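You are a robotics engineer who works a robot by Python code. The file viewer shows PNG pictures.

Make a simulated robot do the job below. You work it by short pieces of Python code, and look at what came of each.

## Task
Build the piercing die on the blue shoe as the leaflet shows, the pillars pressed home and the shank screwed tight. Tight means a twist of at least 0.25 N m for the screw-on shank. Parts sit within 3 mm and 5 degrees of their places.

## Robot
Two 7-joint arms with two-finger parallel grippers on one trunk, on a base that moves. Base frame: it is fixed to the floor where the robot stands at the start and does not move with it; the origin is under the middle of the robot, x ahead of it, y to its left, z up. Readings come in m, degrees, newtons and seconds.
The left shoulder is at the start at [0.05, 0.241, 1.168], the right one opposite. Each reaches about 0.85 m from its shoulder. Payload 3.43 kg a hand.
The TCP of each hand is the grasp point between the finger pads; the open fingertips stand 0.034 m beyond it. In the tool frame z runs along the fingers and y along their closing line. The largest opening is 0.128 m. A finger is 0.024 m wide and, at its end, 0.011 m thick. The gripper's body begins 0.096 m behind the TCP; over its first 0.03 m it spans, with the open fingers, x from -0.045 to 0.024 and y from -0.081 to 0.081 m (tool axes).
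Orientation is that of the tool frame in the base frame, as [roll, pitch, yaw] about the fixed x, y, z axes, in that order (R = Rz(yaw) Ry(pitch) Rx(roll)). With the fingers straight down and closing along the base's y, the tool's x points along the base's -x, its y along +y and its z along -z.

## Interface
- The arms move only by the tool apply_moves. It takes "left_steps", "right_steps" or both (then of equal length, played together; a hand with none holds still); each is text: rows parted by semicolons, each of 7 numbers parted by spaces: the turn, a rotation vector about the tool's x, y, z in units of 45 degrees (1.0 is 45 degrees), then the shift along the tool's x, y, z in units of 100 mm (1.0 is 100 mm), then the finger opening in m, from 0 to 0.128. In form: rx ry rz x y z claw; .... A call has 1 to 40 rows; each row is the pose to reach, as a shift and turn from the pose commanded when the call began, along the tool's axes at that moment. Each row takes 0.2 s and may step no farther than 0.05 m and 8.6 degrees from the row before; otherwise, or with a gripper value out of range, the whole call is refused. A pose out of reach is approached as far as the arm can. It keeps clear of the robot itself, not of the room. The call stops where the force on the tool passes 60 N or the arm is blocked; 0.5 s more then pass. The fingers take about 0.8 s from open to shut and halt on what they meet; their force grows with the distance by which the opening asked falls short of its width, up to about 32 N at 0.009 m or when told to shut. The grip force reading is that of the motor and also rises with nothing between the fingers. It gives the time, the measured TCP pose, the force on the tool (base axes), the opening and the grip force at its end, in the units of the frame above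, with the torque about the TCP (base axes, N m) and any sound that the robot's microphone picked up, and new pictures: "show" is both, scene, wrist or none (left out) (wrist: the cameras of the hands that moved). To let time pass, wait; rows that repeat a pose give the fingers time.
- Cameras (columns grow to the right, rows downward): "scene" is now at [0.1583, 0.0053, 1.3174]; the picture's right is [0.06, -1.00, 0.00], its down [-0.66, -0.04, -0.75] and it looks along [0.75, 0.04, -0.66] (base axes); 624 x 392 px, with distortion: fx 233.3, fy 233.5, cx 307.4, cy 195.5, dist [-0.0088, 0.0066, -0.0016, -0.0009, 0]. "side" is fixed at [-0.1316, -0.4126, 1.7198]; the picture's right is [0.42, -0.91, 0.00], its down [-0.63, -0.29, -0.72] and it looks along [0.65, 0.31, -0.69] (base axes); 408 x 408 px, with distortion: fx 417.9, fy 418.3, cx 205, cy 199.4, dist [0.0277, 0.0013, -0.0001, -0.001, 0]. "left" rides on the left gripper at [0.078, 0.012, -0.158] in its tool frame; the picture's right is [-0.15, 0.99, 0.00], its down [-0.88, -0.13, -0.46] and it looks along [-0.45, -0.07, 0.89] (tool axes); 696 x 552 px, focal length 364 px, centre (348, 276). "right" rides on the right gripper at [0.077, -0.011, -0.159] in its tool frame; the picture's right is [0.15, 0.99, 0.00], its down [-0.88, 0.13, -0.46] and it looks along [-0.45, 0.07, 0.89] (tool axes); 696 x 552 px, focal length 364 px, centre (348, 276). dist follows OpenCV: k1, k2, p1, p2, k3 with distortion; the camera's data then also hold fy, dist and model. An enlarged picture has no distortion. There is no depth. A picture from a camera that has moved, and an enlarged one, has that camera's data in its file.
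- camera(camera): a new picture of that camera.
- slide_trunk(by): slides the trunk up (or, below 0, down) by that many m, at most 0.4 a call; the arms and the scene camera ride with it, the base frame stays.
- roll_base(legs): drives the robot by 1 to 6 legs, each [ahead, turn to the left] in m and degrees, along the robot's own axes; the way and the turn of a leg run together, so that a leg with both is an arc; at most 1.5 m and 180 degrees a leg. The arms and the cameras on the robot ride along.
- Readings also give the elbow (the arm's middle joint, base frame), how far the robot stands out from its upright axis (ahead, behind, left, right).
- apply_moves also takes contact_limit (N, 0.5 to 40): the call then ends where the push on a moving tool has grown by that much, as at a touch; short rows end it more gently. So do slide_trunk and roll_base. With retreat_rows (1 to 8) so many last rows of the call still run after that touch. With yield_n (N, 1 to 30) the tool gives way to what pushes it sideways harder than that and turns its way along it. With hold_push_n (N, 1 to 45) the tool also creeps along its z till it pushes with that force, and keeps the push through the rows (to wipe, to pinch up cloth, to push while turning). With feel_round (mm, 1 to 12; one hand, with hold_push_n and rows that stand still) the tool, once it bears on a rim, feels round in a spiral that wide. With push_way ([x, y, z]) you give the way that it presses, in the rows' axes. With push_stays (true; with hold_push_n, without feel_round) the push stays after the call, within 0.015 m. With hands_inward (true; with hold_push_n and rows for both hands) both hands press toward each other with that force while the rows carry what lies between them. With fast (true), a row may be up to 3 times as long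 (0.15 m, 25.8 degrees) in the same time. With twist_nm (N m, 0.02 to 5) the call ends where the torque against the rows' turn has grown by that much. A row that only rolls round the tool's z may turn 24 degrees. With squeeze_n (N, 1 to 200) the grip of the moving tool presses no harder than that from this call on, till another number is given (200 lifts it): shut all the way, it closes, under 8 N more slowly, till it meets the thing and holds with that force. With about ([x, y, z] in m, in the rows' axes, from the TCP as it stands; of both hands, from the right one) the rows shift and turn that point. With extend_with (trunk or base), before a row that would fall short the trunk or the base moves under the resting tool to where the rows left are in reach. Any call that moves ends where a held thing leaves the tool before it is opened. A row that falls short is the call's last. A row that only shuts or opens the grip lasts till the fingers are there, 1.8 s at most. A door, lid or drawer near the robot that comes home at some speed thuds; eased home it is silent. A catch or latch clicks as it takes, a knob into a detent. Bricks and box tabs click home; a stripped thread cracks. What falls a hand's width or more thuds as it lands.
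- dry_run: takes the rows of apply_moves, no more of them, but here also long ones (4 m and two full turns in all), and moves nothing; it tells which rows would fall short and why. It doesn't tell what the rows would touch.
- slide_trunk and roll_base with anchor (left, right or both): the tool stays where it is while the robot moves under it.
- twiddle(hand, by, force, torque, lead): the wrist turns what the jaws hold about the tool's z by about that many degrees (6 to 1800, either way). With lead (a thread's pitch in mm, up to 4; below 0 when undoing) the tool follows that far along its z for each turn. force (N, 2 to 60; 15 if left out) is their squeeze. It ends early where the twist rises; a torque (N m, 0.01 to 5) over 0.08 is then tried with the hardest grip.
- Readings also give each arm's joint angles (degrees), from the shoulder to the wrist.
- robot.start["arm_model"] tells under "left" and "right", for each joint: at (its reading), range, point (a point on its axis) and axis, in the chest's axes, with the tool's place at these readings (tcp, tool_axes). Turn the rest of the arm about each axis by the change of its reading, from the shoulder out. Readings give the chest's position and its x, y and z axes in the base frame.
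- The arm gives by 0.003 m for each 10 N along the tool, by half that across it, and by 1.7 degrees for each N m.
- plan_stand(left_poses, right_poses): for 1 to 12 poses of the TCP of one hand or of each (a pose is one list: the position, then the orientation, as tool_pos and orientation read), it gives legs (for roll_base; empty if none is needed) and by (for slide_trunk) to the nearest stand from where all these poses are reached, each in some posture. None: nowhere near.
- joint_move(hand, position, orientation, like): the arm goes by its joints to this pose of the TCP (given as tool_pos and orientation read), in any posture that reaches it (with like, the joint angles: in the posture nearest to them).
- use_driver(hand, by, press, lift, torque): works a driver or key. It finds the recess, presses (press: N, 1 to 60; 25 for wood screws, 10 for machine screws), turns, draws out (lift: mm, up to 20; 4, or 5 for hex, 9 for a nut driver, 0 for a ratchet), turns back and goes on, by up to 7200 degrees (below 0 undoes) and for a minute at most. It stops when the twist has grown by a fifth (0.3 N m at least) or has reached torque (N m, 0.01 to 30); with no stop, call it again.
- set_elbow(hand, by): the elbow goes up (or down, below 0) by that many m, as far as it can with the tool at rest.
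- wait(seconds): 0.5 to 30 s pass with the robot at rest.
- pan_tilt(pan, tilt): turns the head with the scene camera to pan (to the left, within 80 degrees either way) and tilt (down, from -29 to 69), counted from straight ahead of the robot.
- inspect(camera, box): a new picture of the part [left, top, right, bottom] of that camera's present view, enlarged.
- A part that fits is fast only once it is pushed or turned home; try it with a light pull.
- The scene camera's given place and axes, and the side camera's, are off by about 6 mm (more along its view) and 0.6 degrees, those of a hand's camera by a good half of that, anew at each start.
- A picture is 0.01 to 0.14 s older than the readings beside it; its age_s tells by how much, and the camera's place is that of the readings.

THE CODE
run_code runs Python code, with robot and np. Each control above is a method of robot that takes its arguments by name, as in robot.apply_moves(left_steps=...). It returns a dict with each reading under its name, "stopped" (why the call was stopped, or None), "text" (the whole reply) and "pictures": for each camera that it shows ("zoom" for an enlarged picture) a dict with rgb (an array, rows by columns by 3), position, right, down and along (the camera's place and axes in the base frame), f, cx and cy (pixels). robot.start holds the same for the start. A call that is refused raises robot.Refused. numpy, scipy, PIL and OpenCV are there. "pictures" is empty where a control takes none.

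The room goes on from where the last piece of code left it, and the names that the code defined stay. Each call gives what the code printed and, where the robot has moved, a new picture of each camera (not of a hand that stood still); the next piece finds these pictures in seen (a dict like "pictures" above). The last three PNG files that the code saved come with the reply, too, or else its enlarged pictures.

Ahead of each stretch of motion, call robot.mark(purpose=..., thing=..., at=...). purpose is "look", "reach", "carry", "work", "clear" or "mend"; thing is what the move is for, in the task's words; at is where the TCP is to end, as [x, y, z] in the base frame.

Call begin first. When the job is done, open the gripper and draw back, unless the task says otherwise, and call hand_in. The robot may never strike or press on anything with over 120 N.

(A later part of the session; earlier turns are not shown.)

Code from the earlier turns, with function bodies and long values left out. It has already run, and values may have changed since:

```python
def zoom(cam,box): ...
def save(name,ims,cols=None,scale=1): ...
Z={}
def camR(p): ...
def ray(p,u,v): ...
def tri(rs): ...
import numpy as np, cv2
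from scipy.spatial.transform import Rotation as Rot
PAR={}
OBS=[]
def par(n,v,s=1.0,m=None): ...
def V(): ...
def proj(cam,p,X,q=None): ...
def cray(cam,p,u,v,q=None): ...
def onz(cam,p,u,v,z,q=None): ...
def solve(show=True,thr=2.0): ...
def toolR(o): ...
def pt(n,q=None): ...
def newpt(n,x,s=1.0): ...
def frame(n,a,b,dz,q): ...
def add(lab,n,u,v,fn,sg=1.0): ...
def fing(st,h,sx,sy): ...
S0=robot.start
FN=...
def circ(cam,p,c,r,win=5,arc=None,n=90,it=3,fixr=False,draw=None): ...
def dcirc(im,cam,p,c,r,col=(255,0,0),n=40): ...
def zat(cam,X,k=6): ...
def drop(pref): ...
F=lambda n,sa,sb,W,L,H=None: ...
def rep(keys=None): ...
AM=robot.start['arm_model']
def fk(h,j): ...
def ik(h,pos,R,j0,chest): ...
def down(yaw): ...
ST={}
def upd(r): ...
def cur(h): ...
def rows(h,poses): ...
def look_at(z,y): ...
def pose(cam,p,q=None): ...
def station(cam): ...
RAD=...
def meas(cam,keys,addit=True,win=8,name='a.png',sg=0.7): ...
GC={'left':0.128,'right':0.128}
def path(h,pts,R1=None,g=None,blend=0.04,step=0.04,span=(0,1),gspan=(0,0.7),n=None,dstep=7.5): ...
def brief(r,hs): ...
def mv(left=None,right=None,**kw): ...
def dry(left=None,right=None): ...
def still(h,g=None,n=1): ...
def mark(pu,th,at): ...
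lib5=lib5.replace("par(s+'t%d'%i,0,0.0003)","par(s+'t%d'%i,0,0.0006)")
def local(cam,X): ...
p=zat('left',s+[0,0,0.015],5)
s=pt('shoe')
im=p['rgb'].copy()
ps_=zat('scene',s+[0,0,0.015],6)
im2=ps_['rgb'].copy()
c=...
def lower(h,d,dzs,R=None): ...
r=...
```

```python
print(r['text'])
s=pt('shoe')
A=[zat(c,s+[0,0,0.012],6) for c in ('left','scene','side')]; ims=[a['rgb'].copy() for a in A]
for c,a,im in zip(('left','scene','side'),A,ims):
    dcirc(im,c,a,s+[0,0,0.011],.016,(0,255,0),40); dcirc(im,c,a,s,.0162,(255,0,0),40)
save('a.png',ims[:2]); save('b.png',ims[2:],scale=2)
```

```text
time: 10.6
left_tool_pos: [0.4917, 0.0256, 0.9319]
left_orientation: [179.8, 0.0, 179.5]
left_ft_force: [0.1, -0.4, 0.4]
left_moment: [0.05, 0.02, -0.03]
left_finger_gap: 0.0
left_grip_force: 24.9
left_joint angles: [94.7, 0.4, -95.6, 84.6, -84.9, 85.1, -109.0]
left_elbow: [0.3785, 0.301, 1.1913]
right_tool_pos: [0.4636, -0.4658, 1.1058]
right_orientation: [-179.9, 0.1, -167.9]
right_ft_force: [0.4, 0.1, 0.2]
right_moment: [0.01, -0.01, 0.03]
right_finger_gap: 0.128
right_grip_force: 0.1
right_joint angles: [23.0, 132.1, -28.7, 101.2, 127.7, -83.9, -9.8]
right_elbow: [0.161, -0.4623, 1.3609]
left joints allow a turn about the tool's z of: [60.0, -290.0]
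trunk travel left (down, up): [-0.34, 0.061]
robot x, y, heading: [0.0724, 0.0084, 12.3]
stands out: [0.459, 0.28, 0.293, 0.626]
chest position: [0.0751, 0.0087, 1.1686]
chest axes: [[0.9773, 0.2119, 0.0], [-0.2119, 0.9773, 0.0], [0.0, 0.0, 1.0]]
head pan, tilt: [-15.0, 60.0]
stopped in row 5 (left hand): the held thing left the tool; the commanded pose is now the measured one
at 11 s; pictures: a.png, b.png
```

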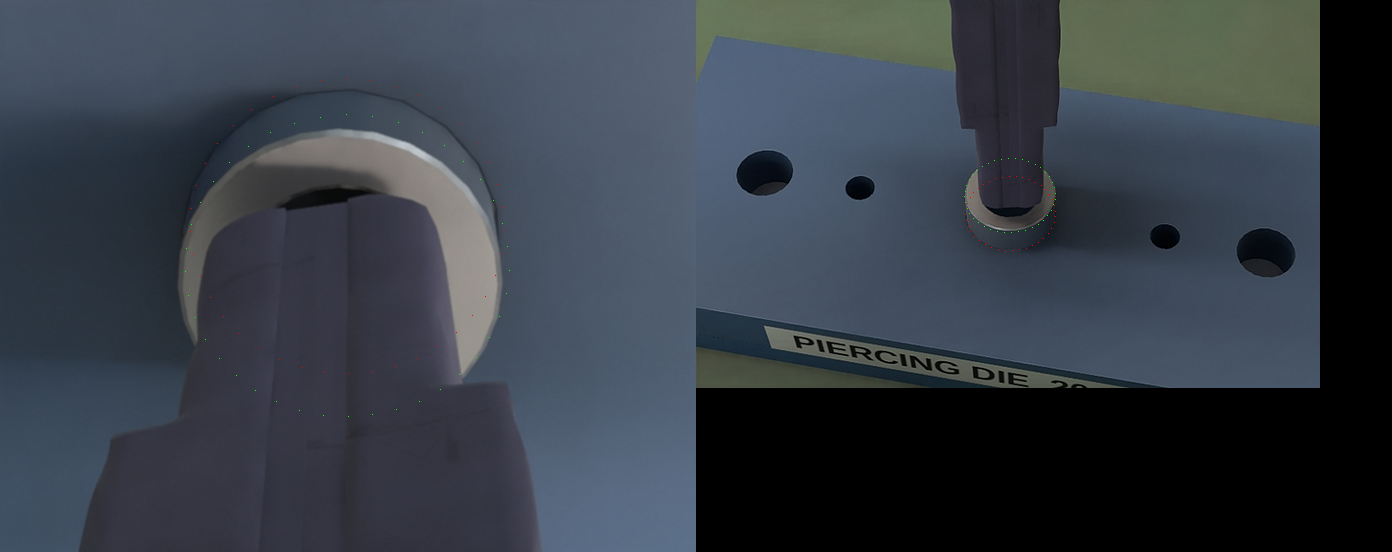

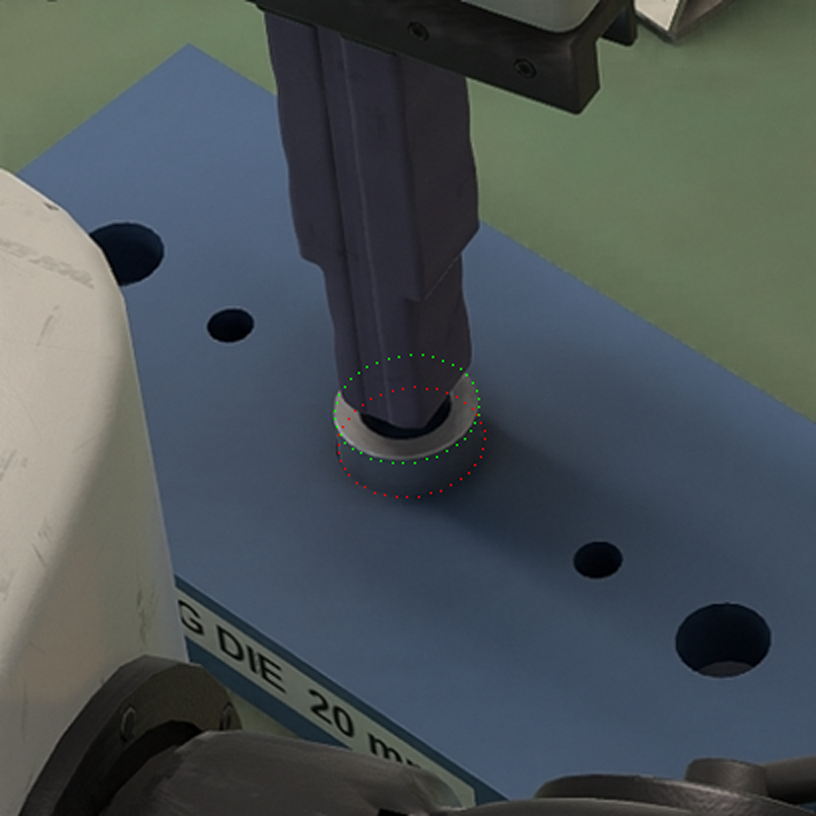

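```python
for k in PAR:
    if k[0]=='~' and k[-2]=='t' and 'scene' not in k: PAR[k][2]=0.0008
lib5=lib5.replace("par(s+'t%d'%i,0,0.0006)","par(s+'t%d'%i,0,0.0008)"); _R=dict(RAD); exec(lib5); RAD.update(_R)
c=pt('pl'); p0=cur('left')[0]; ya=np.degrees(V()['pl_a'])+90
ps=path('left',[[p0[0],p0[1]+0.01,0.965],[c[0],c[1]-0.02,0.965],[c[0],c[1],0.935]],down(ya),0.072,blend=0.03)
if dry(left=ps):
    mark('reach','black die plate',[c[0],c[1],0.901]); mv(left=ps)
    meas('left',['plC','plR','topR','topC','topL'],win=14)
    sd=solve(thr=2.5); rep(['left','shoe','pl','pH','pW','tp','tab','~left%.1f'%ST['time']])
    print(local('left',pt('pl')))
```

```text
dry: every row is in reach
t 13.5 stopped: None
  left [0.5282, 0.3811, 0.9348] [179.7, 0.1, -101.9] F [0.1, -0.5, 0.5] M [0.0, 0.0, -0.02] gap 0.0724 grip 0.2 j [96.1, 44.9, -98.7, 85.9, -85.4, 86.2, -73.7] el [0.2557, 0.504, 1.1907]
  > left joints allow a turn about the tool's z of: [90.0, -240.0]
left plC [-0.65  1.71] (0.0167, 0.09, 89)
left plR [-0.55  1.78] (0.0057, 0.04, 90)
left topR [-0.83  1.81] (0.01045, 0.03, 90)
left topC [-0.47  1.71] (0.0138, 0.03, 79)
  not used
left topL [-0.65  0.05] (0.0116, 0.25, 62)
  not used
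cost 61.16044039209521 175
left_t0 1.3 (0.3) | left_w0 2.8 (1.7) | left_t1 -1.9 (0.4) | left_w1 -3.0 (1.0) | left_t2 -3.2 (0.8) | left_w2 3.7 (0.8) | shoe_x 490.8 (0.5) | shoe_y 26.4 (0.3) | shoe_z 878.9 (0.8) | shoe_a -237.7 (0.9) | tab 849.9 (0.8) | pl_x 528.2 (0.5) | pl_y 380.1 (0.5) | pl_z 877.1 (0.8) | pl_a -208.8 (1.5) | pW 26.8 (0.1) | pH 11.0 (0.3) | tp_x 612.1 (0.6) | tp_y 357.4 (0.5) | tp_z 885.1 (0.9) | tp_a -238.8 (1.1) | ~left13.5t0 -0.7 (0.5) | ~left13.5w0 0.2 (0.8) | ~left13.5t1 -0.8 (0.4) | ~left13.5w1 -0.2 (0.8) | ~left13.5t2 -0.6 (0.5) | ~left13.5w2 0.0 (0.7) | 
[0.5278 0.3813 0.8769]
at 14 s; pictures: scene, left, side, a.png
```

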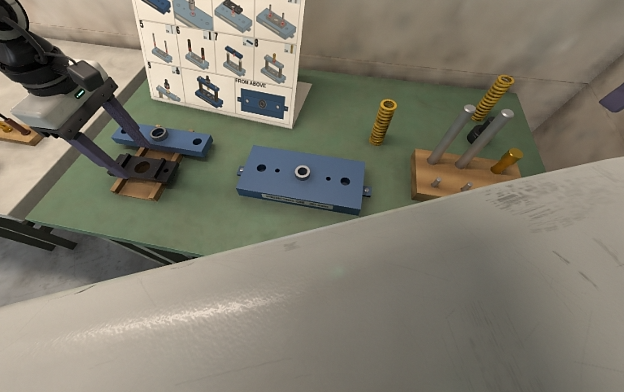

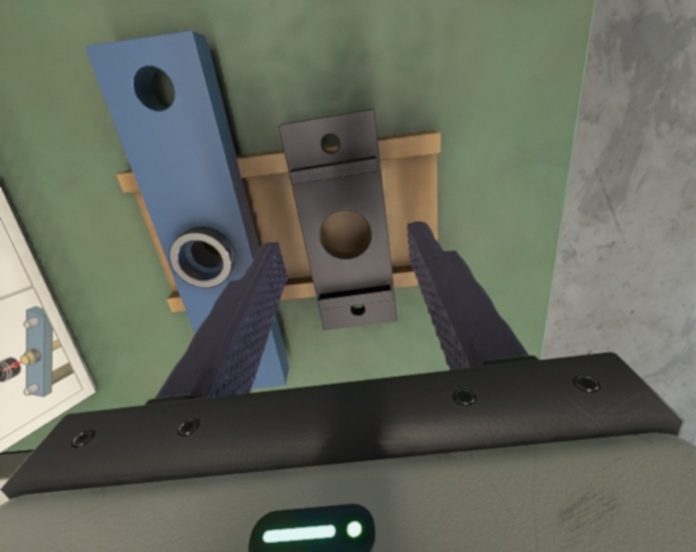

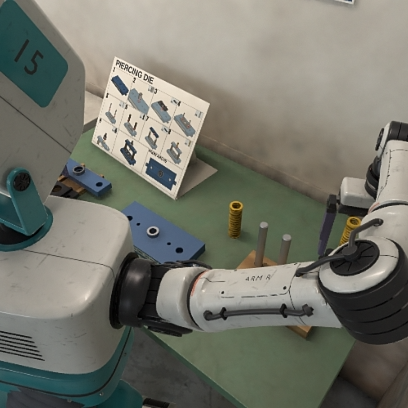

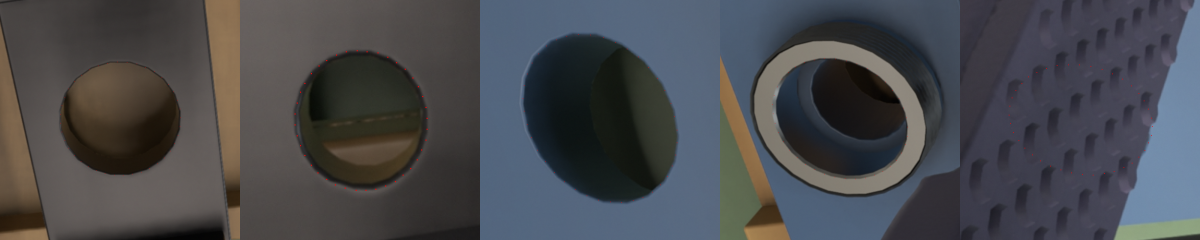

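```python
CT={'left':np.array([0.078,0.0117,-0.1578]),'right':np.array([0.0773,-0.0113,-0.1587])}
for h in CT:
    for a in 'xyz': par('~T'+h+'_'+a,0,0.0008)
FO=[('l_f1',395,141,'left',1,-1),('l_f1',463,355,'left',-1,-1),('l_f2',200,125,'left',1,1),('l_f2',203,358,'left',-1,1),
  ('r_f1',436,136,'right',1,-1),('r_f1',436,380,'right',-1,-1),('r_f2',240,129,'right',1,1),('r_f2',170,349,'right',-1,1),
  ('s_f1',292,275,'left',1,1),('s_f1',353,188,'left',-1,1),('s_f2',264,289,'left',1,-1),
  ('d_f1',210,299,'left',1,1),('d_f1',276,240,'left',-1,1),('d_f2',160,278,'left',1,-1),('d_f3',178,345,'right',1,1)]
OBS[:]=[o for o in OBS if not o[0].startswith('f@')]
def fing2(h,sx,sy,own):
    R=toolR(S0[h+'_orientation']); t=S0['pictures'][h]['position']-R@CT[h] if own else np.array(S0[h+'_tool_pos'])
    return lambda q: t+(0 if own else pt('~T'+h,q))+R@np.array([sx*q['fw'],sy*(0.064+q['fg']),q['ft']])
for n,u,v,h,sx,sy in FO: add('f',n,u,v,fing2(h,sx,sy,n[0] in 'lr'),2.5)
def tcp(h):
    p=robot.camera(camera=h)['pictures'][h]; q=V(); s='~%s%.1f'%(h,ST['time'])
    R=camR(p); o=p['position']+R@[q[s+'t0'],q[s+'t1'],q[s+'t2']]; dR=R@cv2.Rodrigues(np.array([q[s+'w0'],q[s+'w1'],q[s+'w2']]))[0]@R.T
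    return o-dR@cur(h)[1]@CT[h]
sd=solve(thr=2.5); rep(['left','right','shoe','pl','pH','pW','tp','tab','~left%.1f'%ST['time'],'~T'])
print(tcp('left'),cur('left')[0],pt('pl'))
```

```text
cost 57.60345570195119 175
left_t0 1.7 (0.3) | left_w0 2.6 (1.7) | left_t1 -2.1 (0.4) | left_w1 -2.9 (1.1) | left_t2 -4.2 (0.9) | left_w2 3.4 (0.9) | right_t0 0.6 (0.4) | right_w0 6.7 (2.6) | right_t1 1.1 (0.6) | right_w1 -3.5 (1.6) | right_t2 0.5 (0.9) | right_w2 -1.0 (1.1) | shoe_x 490.4 (0.5) | shoe_y 26.3 (0.3) | shoe_z 879.3 (0.9) | shoe_a -237.5 (1.1) | tab 850.3 (0.9) | pl_x 527.7 (0.6) | pl_y 380.3 (0.5) | pl_z 877.6 (1.0) | pl_a -208.5 (1.6) | pW 26.8 (0.1) | pH 11.1 (0.3) | tp_x 611.8 (0.6) | tp_y 357.6 (0.5) | tp_z 885.5 (1.0) | tp_a -238.6 (1.2) | ~left13.5t0 -0.6 (0.5) | ~left13.5w0 0.1 (0.8) | ~left13.5t1 -0.4 (0.5) | ~left13.5w1 -0.2 (0.8) | ~left13.5t2 -0.2 (0.5) | ~left13.5w2 -0.0 (0.7) | ~Tleft_x 0.0 (0.6) | ~Tleft_y 0.2 (0.5) | ~Tleft_z 0.2 (0.6) | ~Tright_x 0.1 (0.7) | ~Tright_y -0.8 (0.7) | ~Tright_z 0.1 (0.8) | 
[0.5274 0.3806 0.9351] [0.5282 0.3811 0.9348] [0.5277 0.3803 0.8776]
at 14 s; pictures: none, as the robot has not moved
```

```python
d=pt('pl')+[0,0,0.0232]-tcp('left'); T=cur('left')[0]+d
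ps=path('left',[T],down(ya),0.066,step=0.016); ps+=[(ps[-1][0],ps[-1][1],0.042)]
mv(left=ps)
o=meas('left',['plC','plR','topR'],win=14)
```

```text
t 15.3 stopped: None
  left [0.528, 0.38, 0.9006] [-179.9, -0.3, -101.9] F [-0.6, -0.5, -0.4] M [0.02, 0.16, 0.02] gap 0.0537 grip 31.6 j [92.4, 45.0, -99.5, 85.8, -87.4, 82.2, -73.8] el [0.2554, 0.5022, 1.1718]
  > left joints allow a turn about the tool's z of: [90.0, -240.0]
left plC [ 0.11 -0.68] (0.01665, 0.09, 90)
left plR [ 0.29 -0.46] (0.0057, 0.04, 90)
left topR [-0.38  0.01] (0.01044, 0.05, 90)
at 15 s; pictures: scene, left, side, a.png
```

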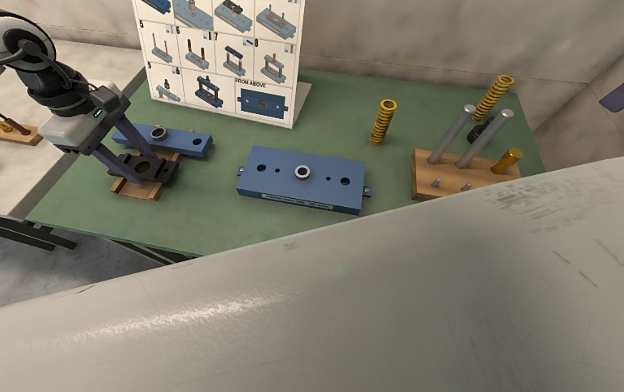

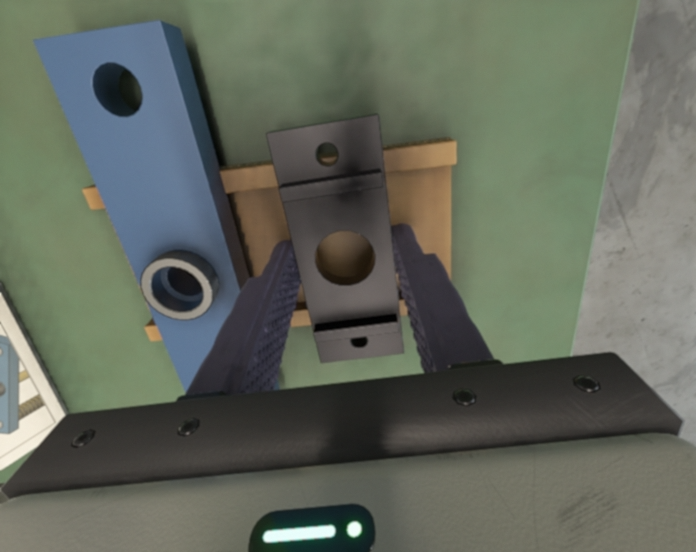

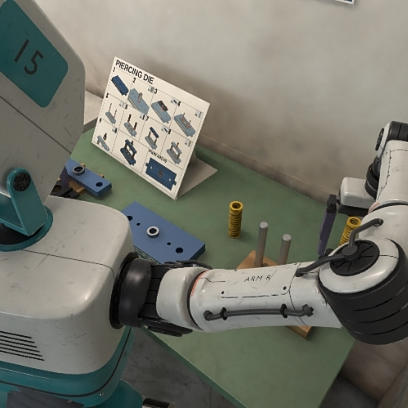

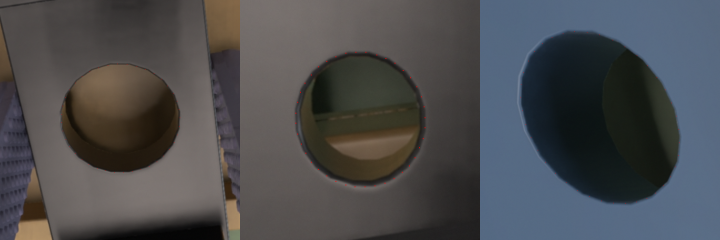

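```python
OBS[:]=[x for x in OBS if x[0] not in('plC@15.3','plR@15.3')]
def intool(h,p,X):
    R=cur(h)[1]; return R.T@(np.array(X)-(p['position']-R@CT[h]))
IT={k:intool('left',o[k][1],o[k][0][0]) for k in ('plC','plR')}; print(IT)
s=pt('shoe'); p0=cur('left')[0]; ys=np.degrees(V()['shoe_a'])
T=[s[0],s[1],0.9305]
mark('carry','black die plate',[s[0],s[1],0.914])
mv(left=path('left',[[p0[0],p0[1],0.955],[T[0],T[1],0.955],T],down(ys+90),blend=[0.035,0.022],step=0.035))
o=meas('left',['hPR','hPL'],win=14)
sd=solve(thr=2.5); print(tcp('left'),pt('shoe'))
```

```text
{'plC': array([ 0.0001, -0.0007,  0.0217]), 'plR': array([ 0.056 , -0.0008,  0.0219])}
t 18.5 stopped: None
  left [0.4897, 0.026, 0.9292] [-179.6, 0.3, -103.6] F [0.2, 1.2, -6.5] M [-0.02, 0.02, -0.01] gap 0.0537 grip 32.3 j [96.1, 0.4, -97.3, 85.5, -83.8, 83.3, -31.5] el [0.3786, 0.2983, 1.1977]
  > left joints allow a turn about the tool's z of: [140.0, -220.0]
left hPR [-0.51  1.37] (0.00994, 0.13, 68)
left hPL [-0.77  1.24] (0.01017, 0.06, 58)
cost 59.43353077793681 178
[0.49   0.0261 0.9287] [0.4901 0.0264 0.8796]
at 19 s; pictures: scene, left, side, a.png
```

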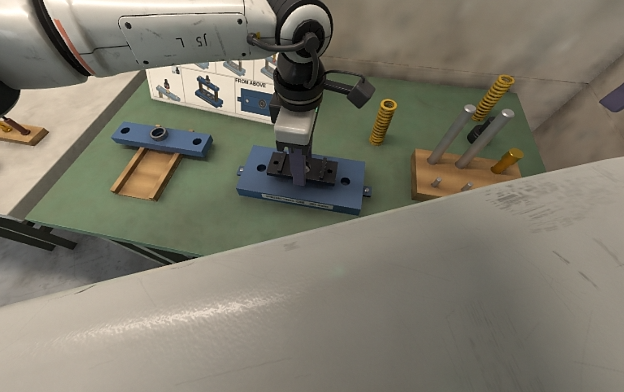

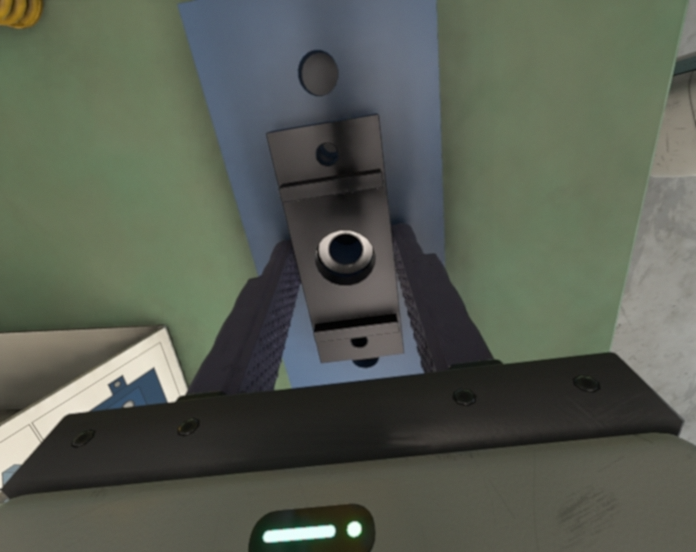

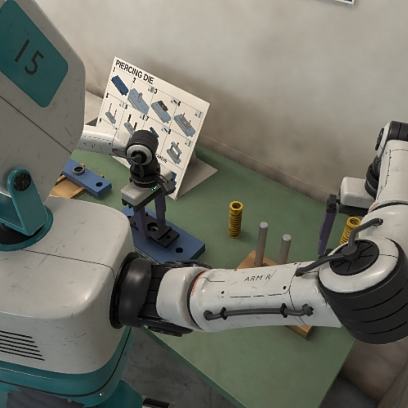

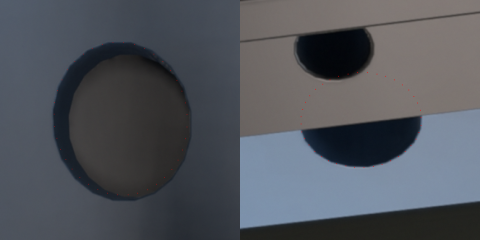

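```python
OBS[:]=[x for x in OBS if not x[0].endswith('@18.5')]
def measarc(cam,k,arc,win=12,sg=1.0,addit=True,c0=None,kk=6):
    c=FN[k](V()); p=zat(cam,c,kk); im=p['rgb'].copy(); o=circ(cam,p,c if c0 is None else c+c0,RAD[k],win,arc=arc,fixr=True,draw=im); print(k,((o[0]-c)*1000)[:2],o[1:])
    if addit:
        uv=proj(cam,p,o[0]); p['_st']=station(cam); OBS.append((k+'@%.1f'%ST['time'],cam,p,uv,FN[k],sg))
    return im
FN['bs']=lambda q:frame('shoe',0,0,0.012,q); RAD['bs']=0.0102
i1=measarc('left','hPR',(-110,110),5,c0=[-0.0004,0.0008,0]); i2=measarc('left','hPL',(0,150),8,c0=[-0.0005,0.001,0]); i3=measarc('left','bs',(0,356),8,c0=[-0.0005,0.001,0],sg=2)
sd=solve(thr=2.5)
p=zat('left',pt('shoe')+[0,0,0.027],5); p['_st']=station('left'); t=tcp('left'); R=cur('left')[1]; print('tcp',t)
i4=p['rgb'].copy(); cC=circ('left',p,t+R@IT['plC'],.01665,8,draw=i4); print(cC,t+R@IT['plC'],pt('shoe'))
p=zat('left',t+R@IT['plR'],6); p['_st']=station('left'); i5=p['rgb'].copy(); cR=circ('left',p,t+R@IT['plR'],.0057,8,draw=i5); print(cR,t+R@IT['plR'],FN['hDR'](V()))
dcirc(i5,'left',p,FN['hDR'](V()),.0052,(0,255,0))
save('a.png',[i1,i3,i4,i5],2)
```

```text
hPR [-0.4281  0.98  ] (0.0102, 0.07, 20)
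hPL [-0.5722  0.9372] (0.0102, 0.04, 90)
bs [-0.5144  0.8538] (0.0102, 0.06, 70)
cost 59.108366710523654 179
tcp [0.49   0.0262 0.9286]
(array([0.4901, 0.0262, 0.907 ]), 0.01668, 0.07, 89) [0.4909 0.026  0.907 ] [0.4901 0.0264 0.8796]
(array([ 0.4773, -0.0284,  0.9064]), 0.00553, 0.06, 82) [ 0.4778 -0.0283  0.9064] [ 0.4769 -0.0281  0.8796]
at 19 s; pictures: a.png
```

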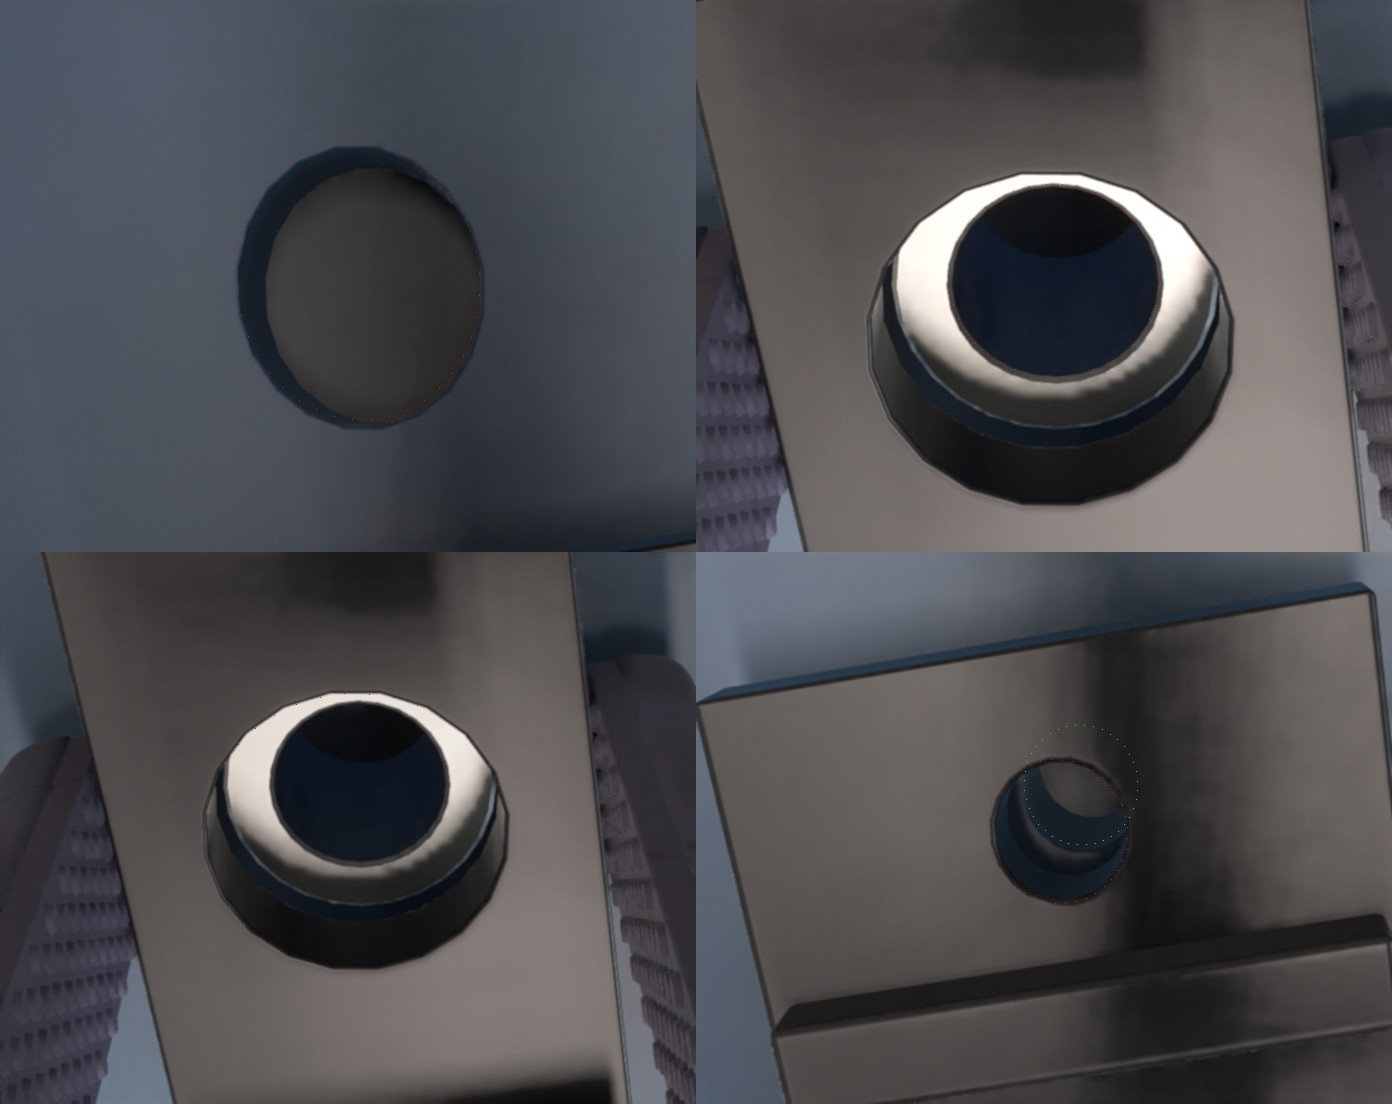

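```python
def about(h,Rn,tip):
    p,R=cur(h); return (R-Rn)@np.array(tip)
Rn=toolR([-179.9,-0.15,-103.9]); d=about('left',Rn,[0,0,0.028])+[0,0.0002,0]; print(d)
r=mv(left=lower('left',d,[0.001,0.003,0.005,0.008,0.011,0.0135,0.0155,0.017,0.018],Rn),contact_limit=9)
```

```text
[0.0002 0.0004 0.    ]
t 20.6 stopped: None
  left [0.4903, 0.0264, 0.9146] [-179.9, -0.3, -104.1] F [-1.6, 1.3, 2.6] M [0.0, -0.21, 0.0] gap 0.0537 grip 31.9 j [94.4, 0.6, -98.3, 85.2, -84.8, 81.9, -32.5] el [0.3768, 0.3048, 1.1889]
  > left joints allow a turn about the tool's z of: [140.0, -220.0]
at 21 s; pictures: scene, left, side
```

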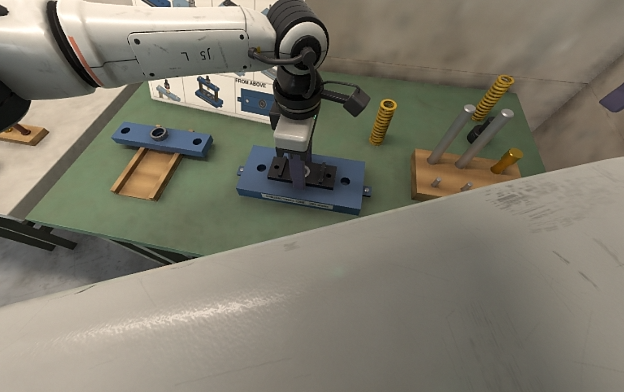

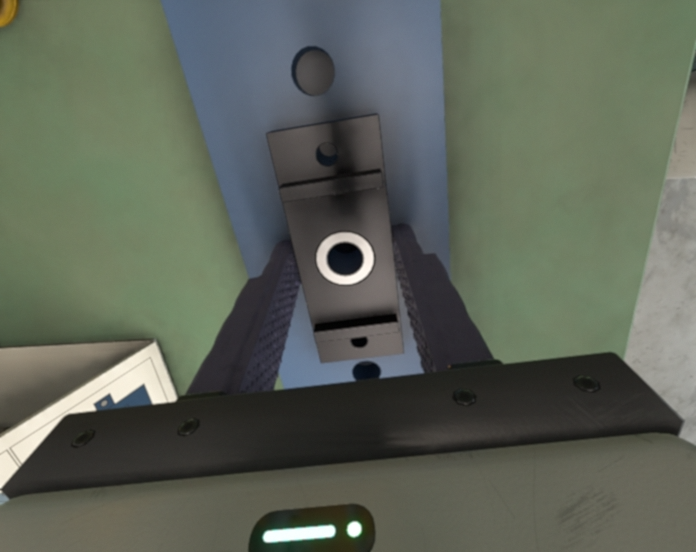

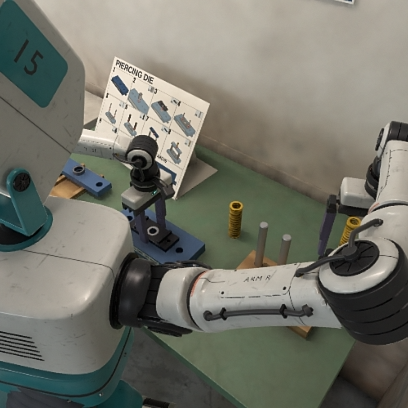

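```python
FN['dR']=lambda q:frame('shoe',0,-q['sD'],0.012,q); FN['dL']=lambda q:frame('shoe',0,q['sD'],0.012,q); RAD['dR']=RAD['dL']=0.0056
o=meas('left',['bs','dR'],addit=False,win=14,name=None)
p=o['dR'][1]; im=p['rgb'].copy(); c=o['dR'][0][0]
dcirc(im,'left',p,c-[0,0,0.012],.0052,(0,255,0)); dcirc(im,'left',p,c,.0056,(255,0,0))
u,v=proj('left',p,c).astype(int)
save('a.png',[(255*(im[v-100:v+100,u-100:u+100]/255.)**0.6).astype(np.uint8)],scale=4)
o=meas('scene',['hPL','dL','dR','hPR'],addit=False,win=5,name='b.png')
```

```text
left bs [-0.09  1.62] (0.01058, 0.02, 90)
left dR [-0.08  0.79] (0.0053, 0.28, 53)
scene hPL [ 0.5  -0.25] (0.01025, 0.09, 90)
scene dL [ 0.68 -0.27] (0.00539, 0.09, 90)
scene dR [-0.18 -0.13] (0.00536, 0.09, 90)
scene hPR [ 0.47 -0.25] (0.01023, 0.09, 90)
at 21 s; pictures: a.png, b.png
```

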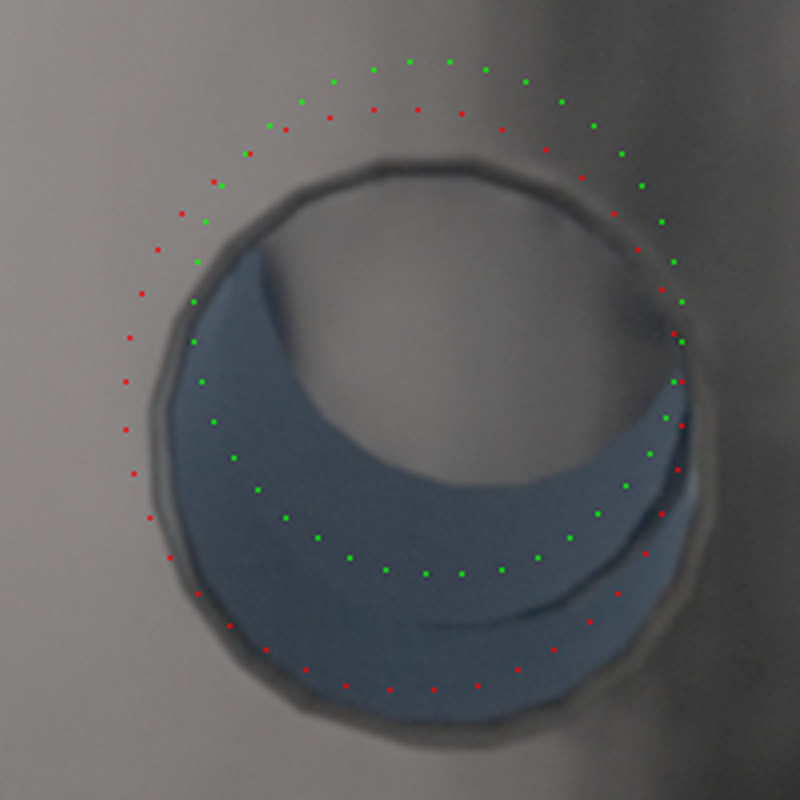

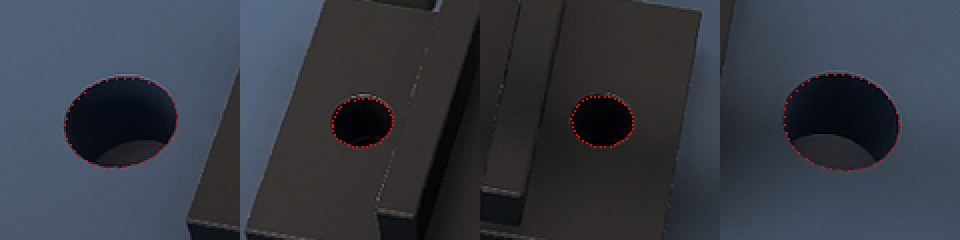

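```python
def ikw(h,pos,R,j0):
    A=np.array(ST['chest axes']); c=np.array(ST['chest position']); return ik(h,A@(np.array(pos)-c),A@R,np.array(j0,float),np.zeros(3))
def fkw(h,j):
    A=np.array(ST['chest axes']); c=np.array(ST['chest position']); t,R,e=fk(h,j); return A.T@t+c,A.T@R,A.T@e+c
wall=lambda p:(p[1]+0.575+0.23*p[0])*0.974
rng=np.random.default_rng(0); rg=np.array(AM['right']['range'])
for pos,yw in (([0.4355,-0.305,0.96],-13.6),([0.503,0.081,0.93],76.4),([0.512,0.116,1.14],-13.6)):
    sol=[]
    for i in range(25):
        j,e=ikw('right',pos,down(yw),rng.uniform(rg[:,0],rg[:,1]))
        if e<0.5: sol.append(j)
    print(pos,yw)
    for j in sorted(sol,key=lambda j:j[0]): el=fkw('right',j)[2]; print('  ',j.round(),el.round(2),round(wall(el),2))
p0=cur('right')[0]
ps=path('right',[[0.40,-0.40,1.10],[0.425,-0.303,1.06],[0.4355,-0.305,0.96]],down(-13.6),0.03)
dry(right=ps)
dry(right=ps+[([0.477,-0.028,0.97],down(-13.6),0.03),([0.503,0.081,0.97],down(-13.6),0.03)])
p=zat('left',FN['dR'](V())+[0,0.01,0],4); save('a.png',[p]); Z['l_rib']=p
```

```text
[0.4355, -0.305, 0.96] -13.6
   [-61.  84.  69. 134.  93. -98.  64.] [ 0.23 -0.52  1.15] 0.1
   [ -53.   83.   62.  134.  -87.   99. -116.] [ 0.23 -0.52  1.15] 0.1
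   [ -12.   75.   26.  134.   88. -110.   64.] [ 0.24 -0.51  1.09] 0.12
   [ 39. 100. -37. 134.  98. -86.  63.] [ 0.23 -0.52  1.21] 0.1
   [ 46.  99. -43. 134.  97. -88.  63.] [ 0.23 -0.52  1.2 ] 0.1
   [ 46.  99. -43. 134.  97. -88.  63.] [ 0.23 -0.52  1.2 ] 0.1
   [  54.   98.  -50.  134.  -84.   90. -117.] [ 0.23 -0.52  1.19] 0.1
   [ 61.  97. -57. 134.  96. -91.  64.] [ 0.23 -0.52  1.19] 0.1
   [ 102.   96.  -95.  134.  -86.   96. -116.] [ 0.23 -0.52  1.16] 0.1
   [ 136.  -22.  127.  134. -116.  -53.  -63.] [ 0.36 -0.07  1.37] 0.57
   [ 136.  -22.  127.  134. -116.  -53.  -63.] [ 0.36 -0.07  1.37] 0.57
   [136. -22. 127. 134.  64.  53. 117.] [ 0.36 -0.07  1.37] 0.57
   [ 151.   -8.  140.  134. -136.  -36.  -46.] [ 0.33 -0.15  1.43] 0.49
   [158.   1. 146. 134.  24.  29. 152.] [ 0.31 -0.2   1.45] 0.43
   [158.   1. 146. 134.  24.  29. 152.] [ 0.31 -0.2   1.45] 0.43
[0.503, 0.081, 0.93] 76.4
   [  66.   10.  -61.   95.   66. -114.    9.] [ 0.46 -0.19  1.05] 0.47
   [  75.   14.  -72.   95. -104.  105. -168.] [ 0.48 -0.21  1.1 ] 0.46
   [ 90.  16. -90.  95.  90. -90.  14.] [ 0.49 -0.22  1.17] 0.46
   [ 103.   15. -107.   95.  -78.   76. -167.] [ 0.48 -0.21  1.23] 0.46
   [ 116.    9. -122.   95.  116.  -63.    8.] [ 0.46 -0.19  1.29] 0.48
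   [ 131.   -5. -142.   95.  -35.   47.  171.] [ 0.4  -0.13  1.36] 0.53
[0.512, 0.116, 1.14] -13.6
   [ 104.    4.  -70.   72.   98. -114.   98.] [ 0.47 -0.15  1.25] 0.51
   [ 104.    4.  -70.   72.   98. -114.   98.] [ 0.47 -0.15  1.25] 0.51
   [ 104.    4.  -70.   72.   98. -114.   98.] [ 0.47 -0.15  1.25] 0.51
   [ 104.    4.  -70.   72.   98. -114.   98.] [ 0.47 -0.15  1.25] 0.51
   [ 104.    4.  -70.   72.   98. -114.   98.] [ 0.47 -0.15  1.25] 0.51
   [ 104.    4.  -70.   72.   98. -114.   98.] [ 0.47 -0.15  1.25] 0.51
   [ 104.    4.  -70.   72.   98. -114.   98.] [ 0.47 -0.15  1.25] 0.51
   [ 104.    4.  -70.   72.   98. -114.   98.] [ 0.47 -0.15  1.25] 0.51
   [ 104.    4.  -70.   72.   98. -114.   98.] [ 0.47 -0.15  1.25] 0.51
   [117.   6. -89.  72. -65. 101. -85.] [ 0.45 -0.17  1.31] 0.49
   [120.   6. -93.  72. -62.  99. -87.] [ 0.44 -0.17  1.32] 0.49
   [ 125.    5. -101.   72.  125.  -94.   90.] [ 0.43 -0.17  1.34] 0.49
   [ 143.   -4. -131.   72.  -25.   80. -106.] [ 0.36 -0.14  1.41] 0.5
dry: every row is in reach
dry: right hand would fall short: row 11, 12 (row 11: the arm would meet the other arm; short by 0.046 m and 0.0 degrees; the last pose is in reach with the trunk moved by -0.25 m; with extend_with the robot looks for a place from which the rows are in reach)
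at 21 s; pictures: scene, side, a.png
```

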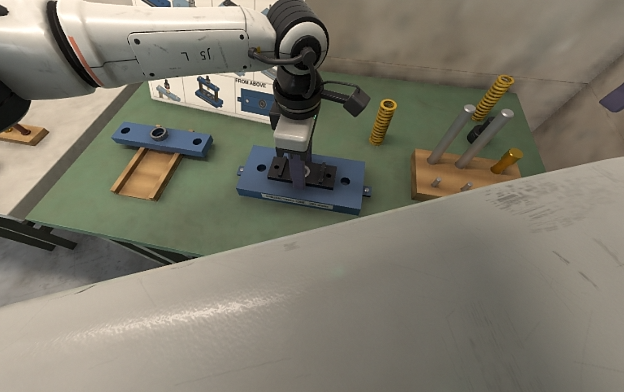

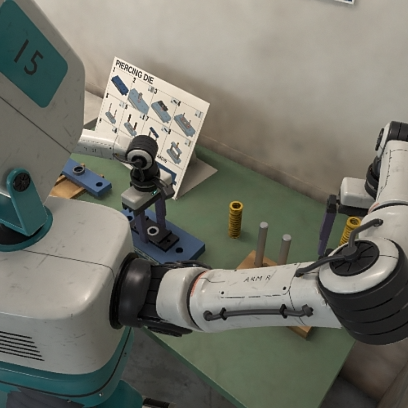

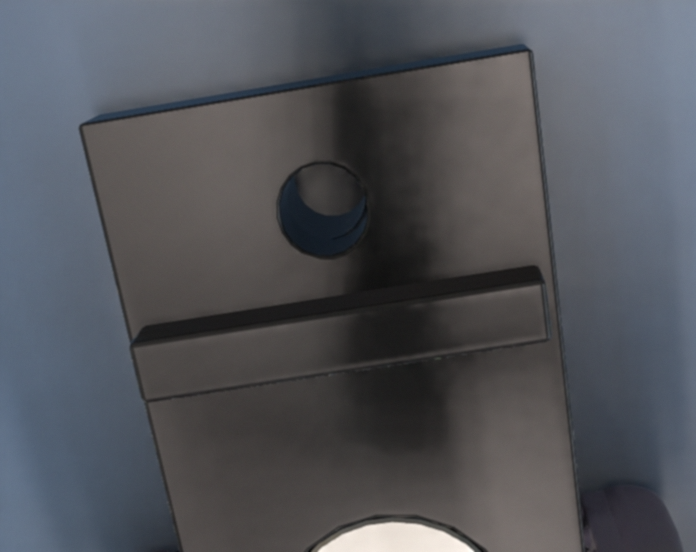

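```python
p0,R0=cur('left'); R1=Rot.from_euler('z',0.5,degrees=True).as_matrix()@R0
c=pt('tp'); yt=np.degrees(V()['tp_a'])+90
GC['left']=0.070
ps=[(p0,R1,0.042),(p0,R1,0.070)]+path('left',[[p0[0],p0[1],0.975],[c[0],c[1]-0.02,0.975],[c[0],c[1],0.95]],down(yt),0.070,blend=0.03)
if dry(left=ps):
    mark('clear','black die plate',[c[0],c[1],0.95]); mv(left=ps)
    meas('left',['topR','topC'],win=14,name=None)
    o=meas('scene',['hPL','dL','dR','hPR'],addit=False,win=5,name=None)
j0=np.array(ST['right_joint angles'])
for tz in (1.08,1.04):
    j1,e=ikw('right',[0.425,-0.303,tz],down(-13.6),[100,96,-90,134,95,-95,64]); print(j1.round(),e)
    for u in np.linspace(0,1,9):
        t,R,el=fkw('right',j0+(j1-j0)*u); print(t.round(3),R[:,2].round(2),el.round(2),round(wall(el),3))
```

```text
dry: every row is in reach
t 24.5 stopped: None
  left [0.6103, 0.356, 0.9457] [179.8, 0.1, -103.6] F [-0.8, 0.0, 0.9] M [0.04, -0.02, 0.01] gap 0.0694 grip 0.2 j [94.9, 27.6, -97.1, 59.6, -83.7, 88.3, -84.4] el [0.3224, 0.4389, 1.1923]
  > left joints allow a turn about the tool's z of: [80.0, -260.0]
left topR [-0.35 -0.29] (0.0106, 0.06, 90)
left topC [-0.47 -0.48] (0.01374, 0.03, 90)
scene hPL [ 0.39 -0.3 ] (0.01025, 0.08, 90)
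scene dL [ 0.33 -0.18] (0.00535, 0.1, 90)
scene dR [ 0.09 -0.18] (0.00542, 0.09, 90)
scene hPR [ 0.33 -0.19] (0.01027, 0.08, 90)
[ 26. 109.  -3. 128. 119. -98.  61.] 0.03149318169537452
[ 0.464 -0.465  1.105] [ 0. -0. -1.] [ 0.16 -0.46  1.36] 0.148
[ 0.463 -0.437  1.097] [-0.02  0.02 -1.  ] [ 0.17 -0.47  1.35] 0.142
[ 0.461 -0.412  1.091] [-0.04  0.03 -1.  ] [ 0.18 -0.48  1.34] 0.135
[ 0.457 -0.388  1.086] [-0.05  0.04 -1.  ] [ 0.18 -0.48  1.33] 0.13
[ 0.451 -0.367  1.083] [-0.06  0.04 -1.  ] [ 0.19 -0.49  1.31] 0.125
[ 0.445 -0.348  1.081] [-0.06  0.03 -1.  ] [ 0.19 -0.5   1.3 ] 0.121
[ 0.439 -0.331  1.08 ] [-0.05  0.02 -1.  ] [ 0.2  -0.5   1.29] 0.117
[ 0.432 -0.316  1.08 ] [-0.03  0.01 -1.  ] [ 0.21 -0.51  1.28] 0.114
[ 0.425 -0.303  1.08 ] [ 0.  0. -1.] [ 0.21 -0.51  1.27] 0.112
[ 107.   93.  -82.  132.  107. -109.   68.] 0.0024847277356465636
[ 0.464 -0.465  1.105] [ 0. -0. -1.] [ 0.16 -0.46  1.36] 0.148
[ 0.441 -0.456  1.081] [-0.02  0.08 -1.  ] [ 0.15 -0.48  1.33] 0.123
[ 0.426 -0.438  1.059] [-0.05  0.15 -0.99] [ 0.14 -0.5   1.29] 0.104
[ 0.418 -0.414  1.041] [-0.07  0.2  -0.98] [ 0.14 -0.51  1.25] 0.092
[ 0.415 -0.387  1.029] [-0.09  0.22 -0.97] [ 0.15 -0.52  1.22] 0.086
[ 0.415 -0.361  1.023] [-0.1   0.21 -0.97] [ 0.17 -0.53  1.2 ] 0.086
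[ 0.417 -0.337  1.023] [-0.1   0.16 -0.98] [ 0.19 -0.53  1.18] 0.09
[ 0.421 -0.317  1.029] [-0.06  0.09 -0.99] [ 0.22 -0.52  1.17] 0.098
[ 0.425 -0.303  1.04 ] [ 0.  0. -1.] [ 0.24 -0.52  1.17] 0.109
at 24 s; pictures: scene, left, side, 363_zoom.png, 366_zoom.png, 369_zoom.png
```

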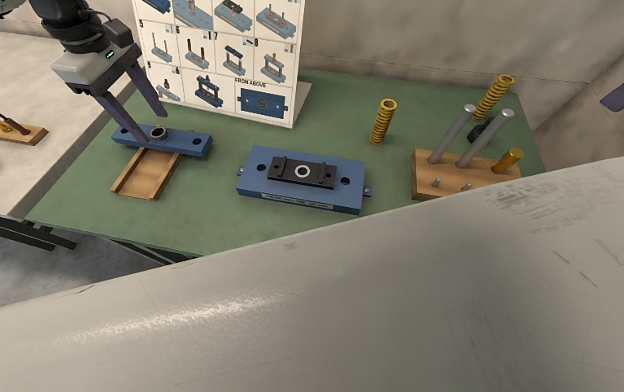

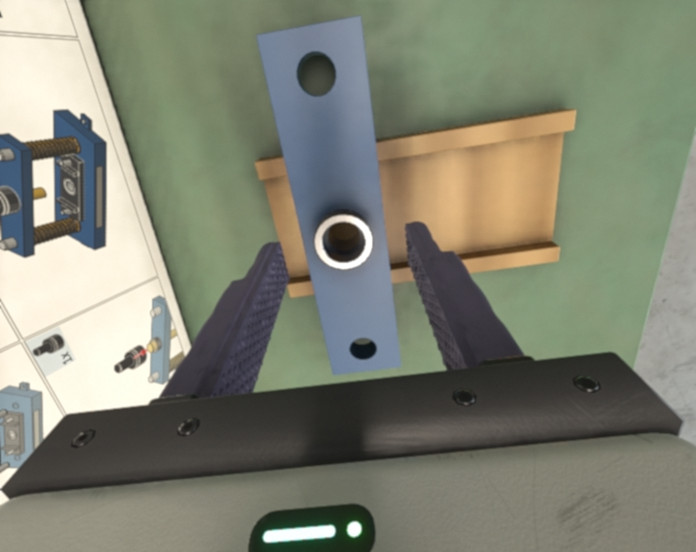

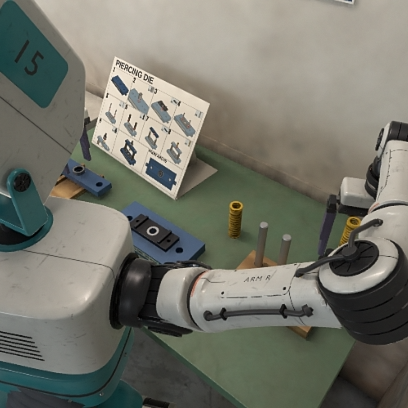

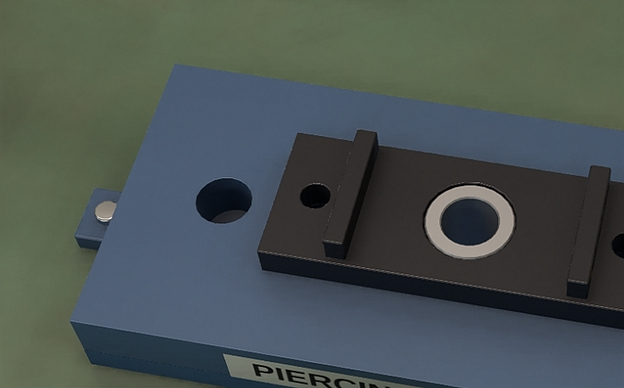

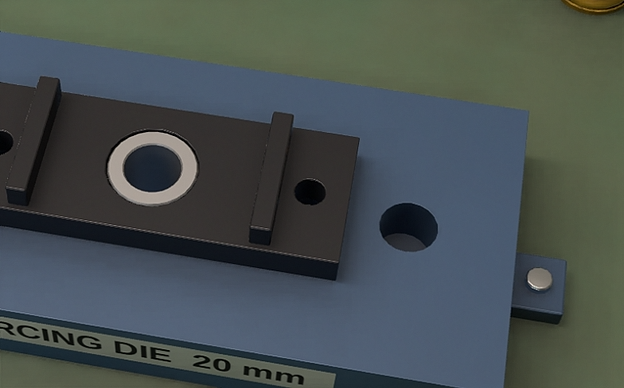

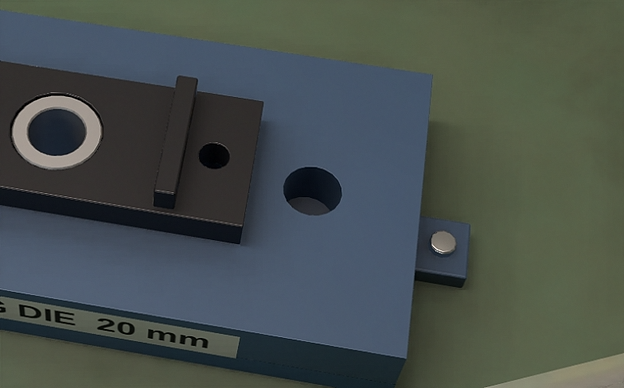

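```python
p=robot.camera(camera='right')['pictures']['right']
print(onz('right',p,322,0,0),onz('right',p,240,172,0))
for tgt in ([0.435,-0.243,1.03],[0.44,-0.244,1.05],[0.44,-0.244,1.0]):
    j1,e=ikw('right',tgt,down(-13.6),[100,80,-85,132,100,-105,75]); print(j1.round(),e)
    for u in np.linspace(0,1,9):
        t,R,el=fkw('right',j0+(j1-j0)*u)
        pts=np.array([t+R@[x,y,z] for x in(-.012,.012) for y in(-.08,-.064,.064,.08) for z in (-.03,0,.034)])
        dd=min(np.hypot(np.linalg.norm(pts[:,:2]-pt(k)[:2],axis=1)-.01,np.maximum(0,pts[:,2]-1.024)).min() for k in('pil1','pil2'))
        print(t.round(3),el.round(2),round(wall(el),3),round(dd,3))
```

```text
[ 0.201  -0.6485  0.    ] [ 0.7476 -0.7585  0.    ]
[ 104.   82.  -81.  133.  107. -104.   80.] 0.0006721058186109907
[ 0.464 -0.465  1.105] [ 0.16 -0.46  1.36] 0.148 0.08
[ 0.445 -0.45   1.073] [ 0.15 -0.49  1.32] 0.121 0.061
[ 0.435 -0.424  1.046] [ 0.15 -0.5   1.28] 0.102 0.044
[ 0.431 -0.39   1.025] [ 0.16 -0.52  1.24] 0.092 0.042
[ 0.43  -0.353  1.013] [ 0.18 -0.52  1.21] 0.09 0.044
[ 0.431 -0.318  1.009] [ 0.21 -0.52  1.19] 0.095 0.049
[ 0.432 -0.286  1.011] [ 0.24 -0.52  1.18] 0.106 0.057
[ 0.433 -0.261  1.019] [ 0.27 -0.51  1.17] 0.122 0.057
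[ 0.435 -0.243  1.03 ] [ 0.3  -0.5   1.19] 0.141 0.058
[ 106.   80.  -80.  131.  109. -107.   80.] 0.001189862696010513
[ 0.464 -0.465  1.105] [ 0.16 -0.46  1.36] 0.148 0.08
[ 0.446 -0.449  1.075] [ 0.15 -0.49  1.32] 0.12 0.061
[ 0.437 -0.422  1.05 ] [ 0.15 -0.51  1.28] 0.101 0.042
[ 0.433 -0.388  1.032] [ 0.16 -0.52  1.24] 0.092 0.039
[ 0.434 -0.352  1.022] [ 0.18 -0.52  1.21] 0.09 0.044
[ 0.435 -0.316  1.021] [ 0.21 -0.52  1.19] 0.097 0.046
[ 0.437 -0.285  1.026] [ 0.24 -0.52  1.18] 0.109 0.055
[ 0.438 -0.261  1.036] [ 0.28 -0.51  1.18] 0.126 0.052
[ 0.44  -0.244  1.05 ] [ 0.31 -0.5   1.19] 0.145 0.053
[ 100.   83.  -84.  134.  102. -100.   78.] 0.0004034538801072102
[ 0.464 -0.465  1.105] [ 0.16 -0.46  1.36] 0.148 0.08
[ 0.445 -0.453  1.07 ] [ 0.15 -0.48  1.32] 0.122 0.062
[ 0.434 -0.43   1.038] [ 0.15 -0.5   1.28] 0.103 0.047
[ 0.43  -0.398  1.013] [ 0.16 -0.52  1.25] 0.093 0.037
[ 0.43  -0.362  0.997] [ 0.18 -0.52  1.21] 0.09 0.037
[ 0.432 -0.326  0.989] [ 0.2  -0.52  1.19] 0.094 0.041
[ 0.435 -0.293  0.987] [ 0.23 -0.52  1.18] 0.105 0.046
[ 0.437 -0.265  0.991] [ 0.27 -0.51  1.17] 0.119 0.052
[ 0.44  -0.244  1.   ] [ 0.3  -0.5   1.18] 0.137 0.053
at 24 s; pictures: none, as the robot has not moved
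```

```python
d1=pt('dow1')
mark('reach','first dowel pin',[d1[0],d1[1],0.924])
r=upd(robot.joint_move(hand='right',position=[0.438,-0.2435,1.01],orientation=[180,0,166.4],like=[101,82,-84,134,103,-101,79])); brief(r,['right'])
meas('right',['dow1','dow2','pil1','pil2','hPR','dR'],win=14);
```

```text
t 27.5 stopped: None
  right [0.4378, -0.2426, 1.0098] [-180.0, -0.1, 166.4] F [0.7, 0.0, 0.2] M [0.02, -0.02, 0.01] gap 0.128 grip 0.1 j [96.7, 82.0, -79.2, 133.8, 103.0, -101.8, 79.0] el [0.2983, -0.5005, 1.1817]
right dow1 [-0.2  -0.29] (0.00498, 0.03, 86)
  not used
right dow2 [-0.29  0.15] (0.00474, 0.1, 90)
  not used
right pil1 [ 0.06 -0.35] (0.00739, 0.3, 67)
  not used
right pil2 [0.57 0.08] (0.00752, 0.25, 60)
  not used
right hPR [-0.12  0.37] (0.01035, 0.04, 90)
right dR [-0.3   0.62] (0.00559, 0.05, 90)
at 28 s; pictures: scene, right, side, a.png
```

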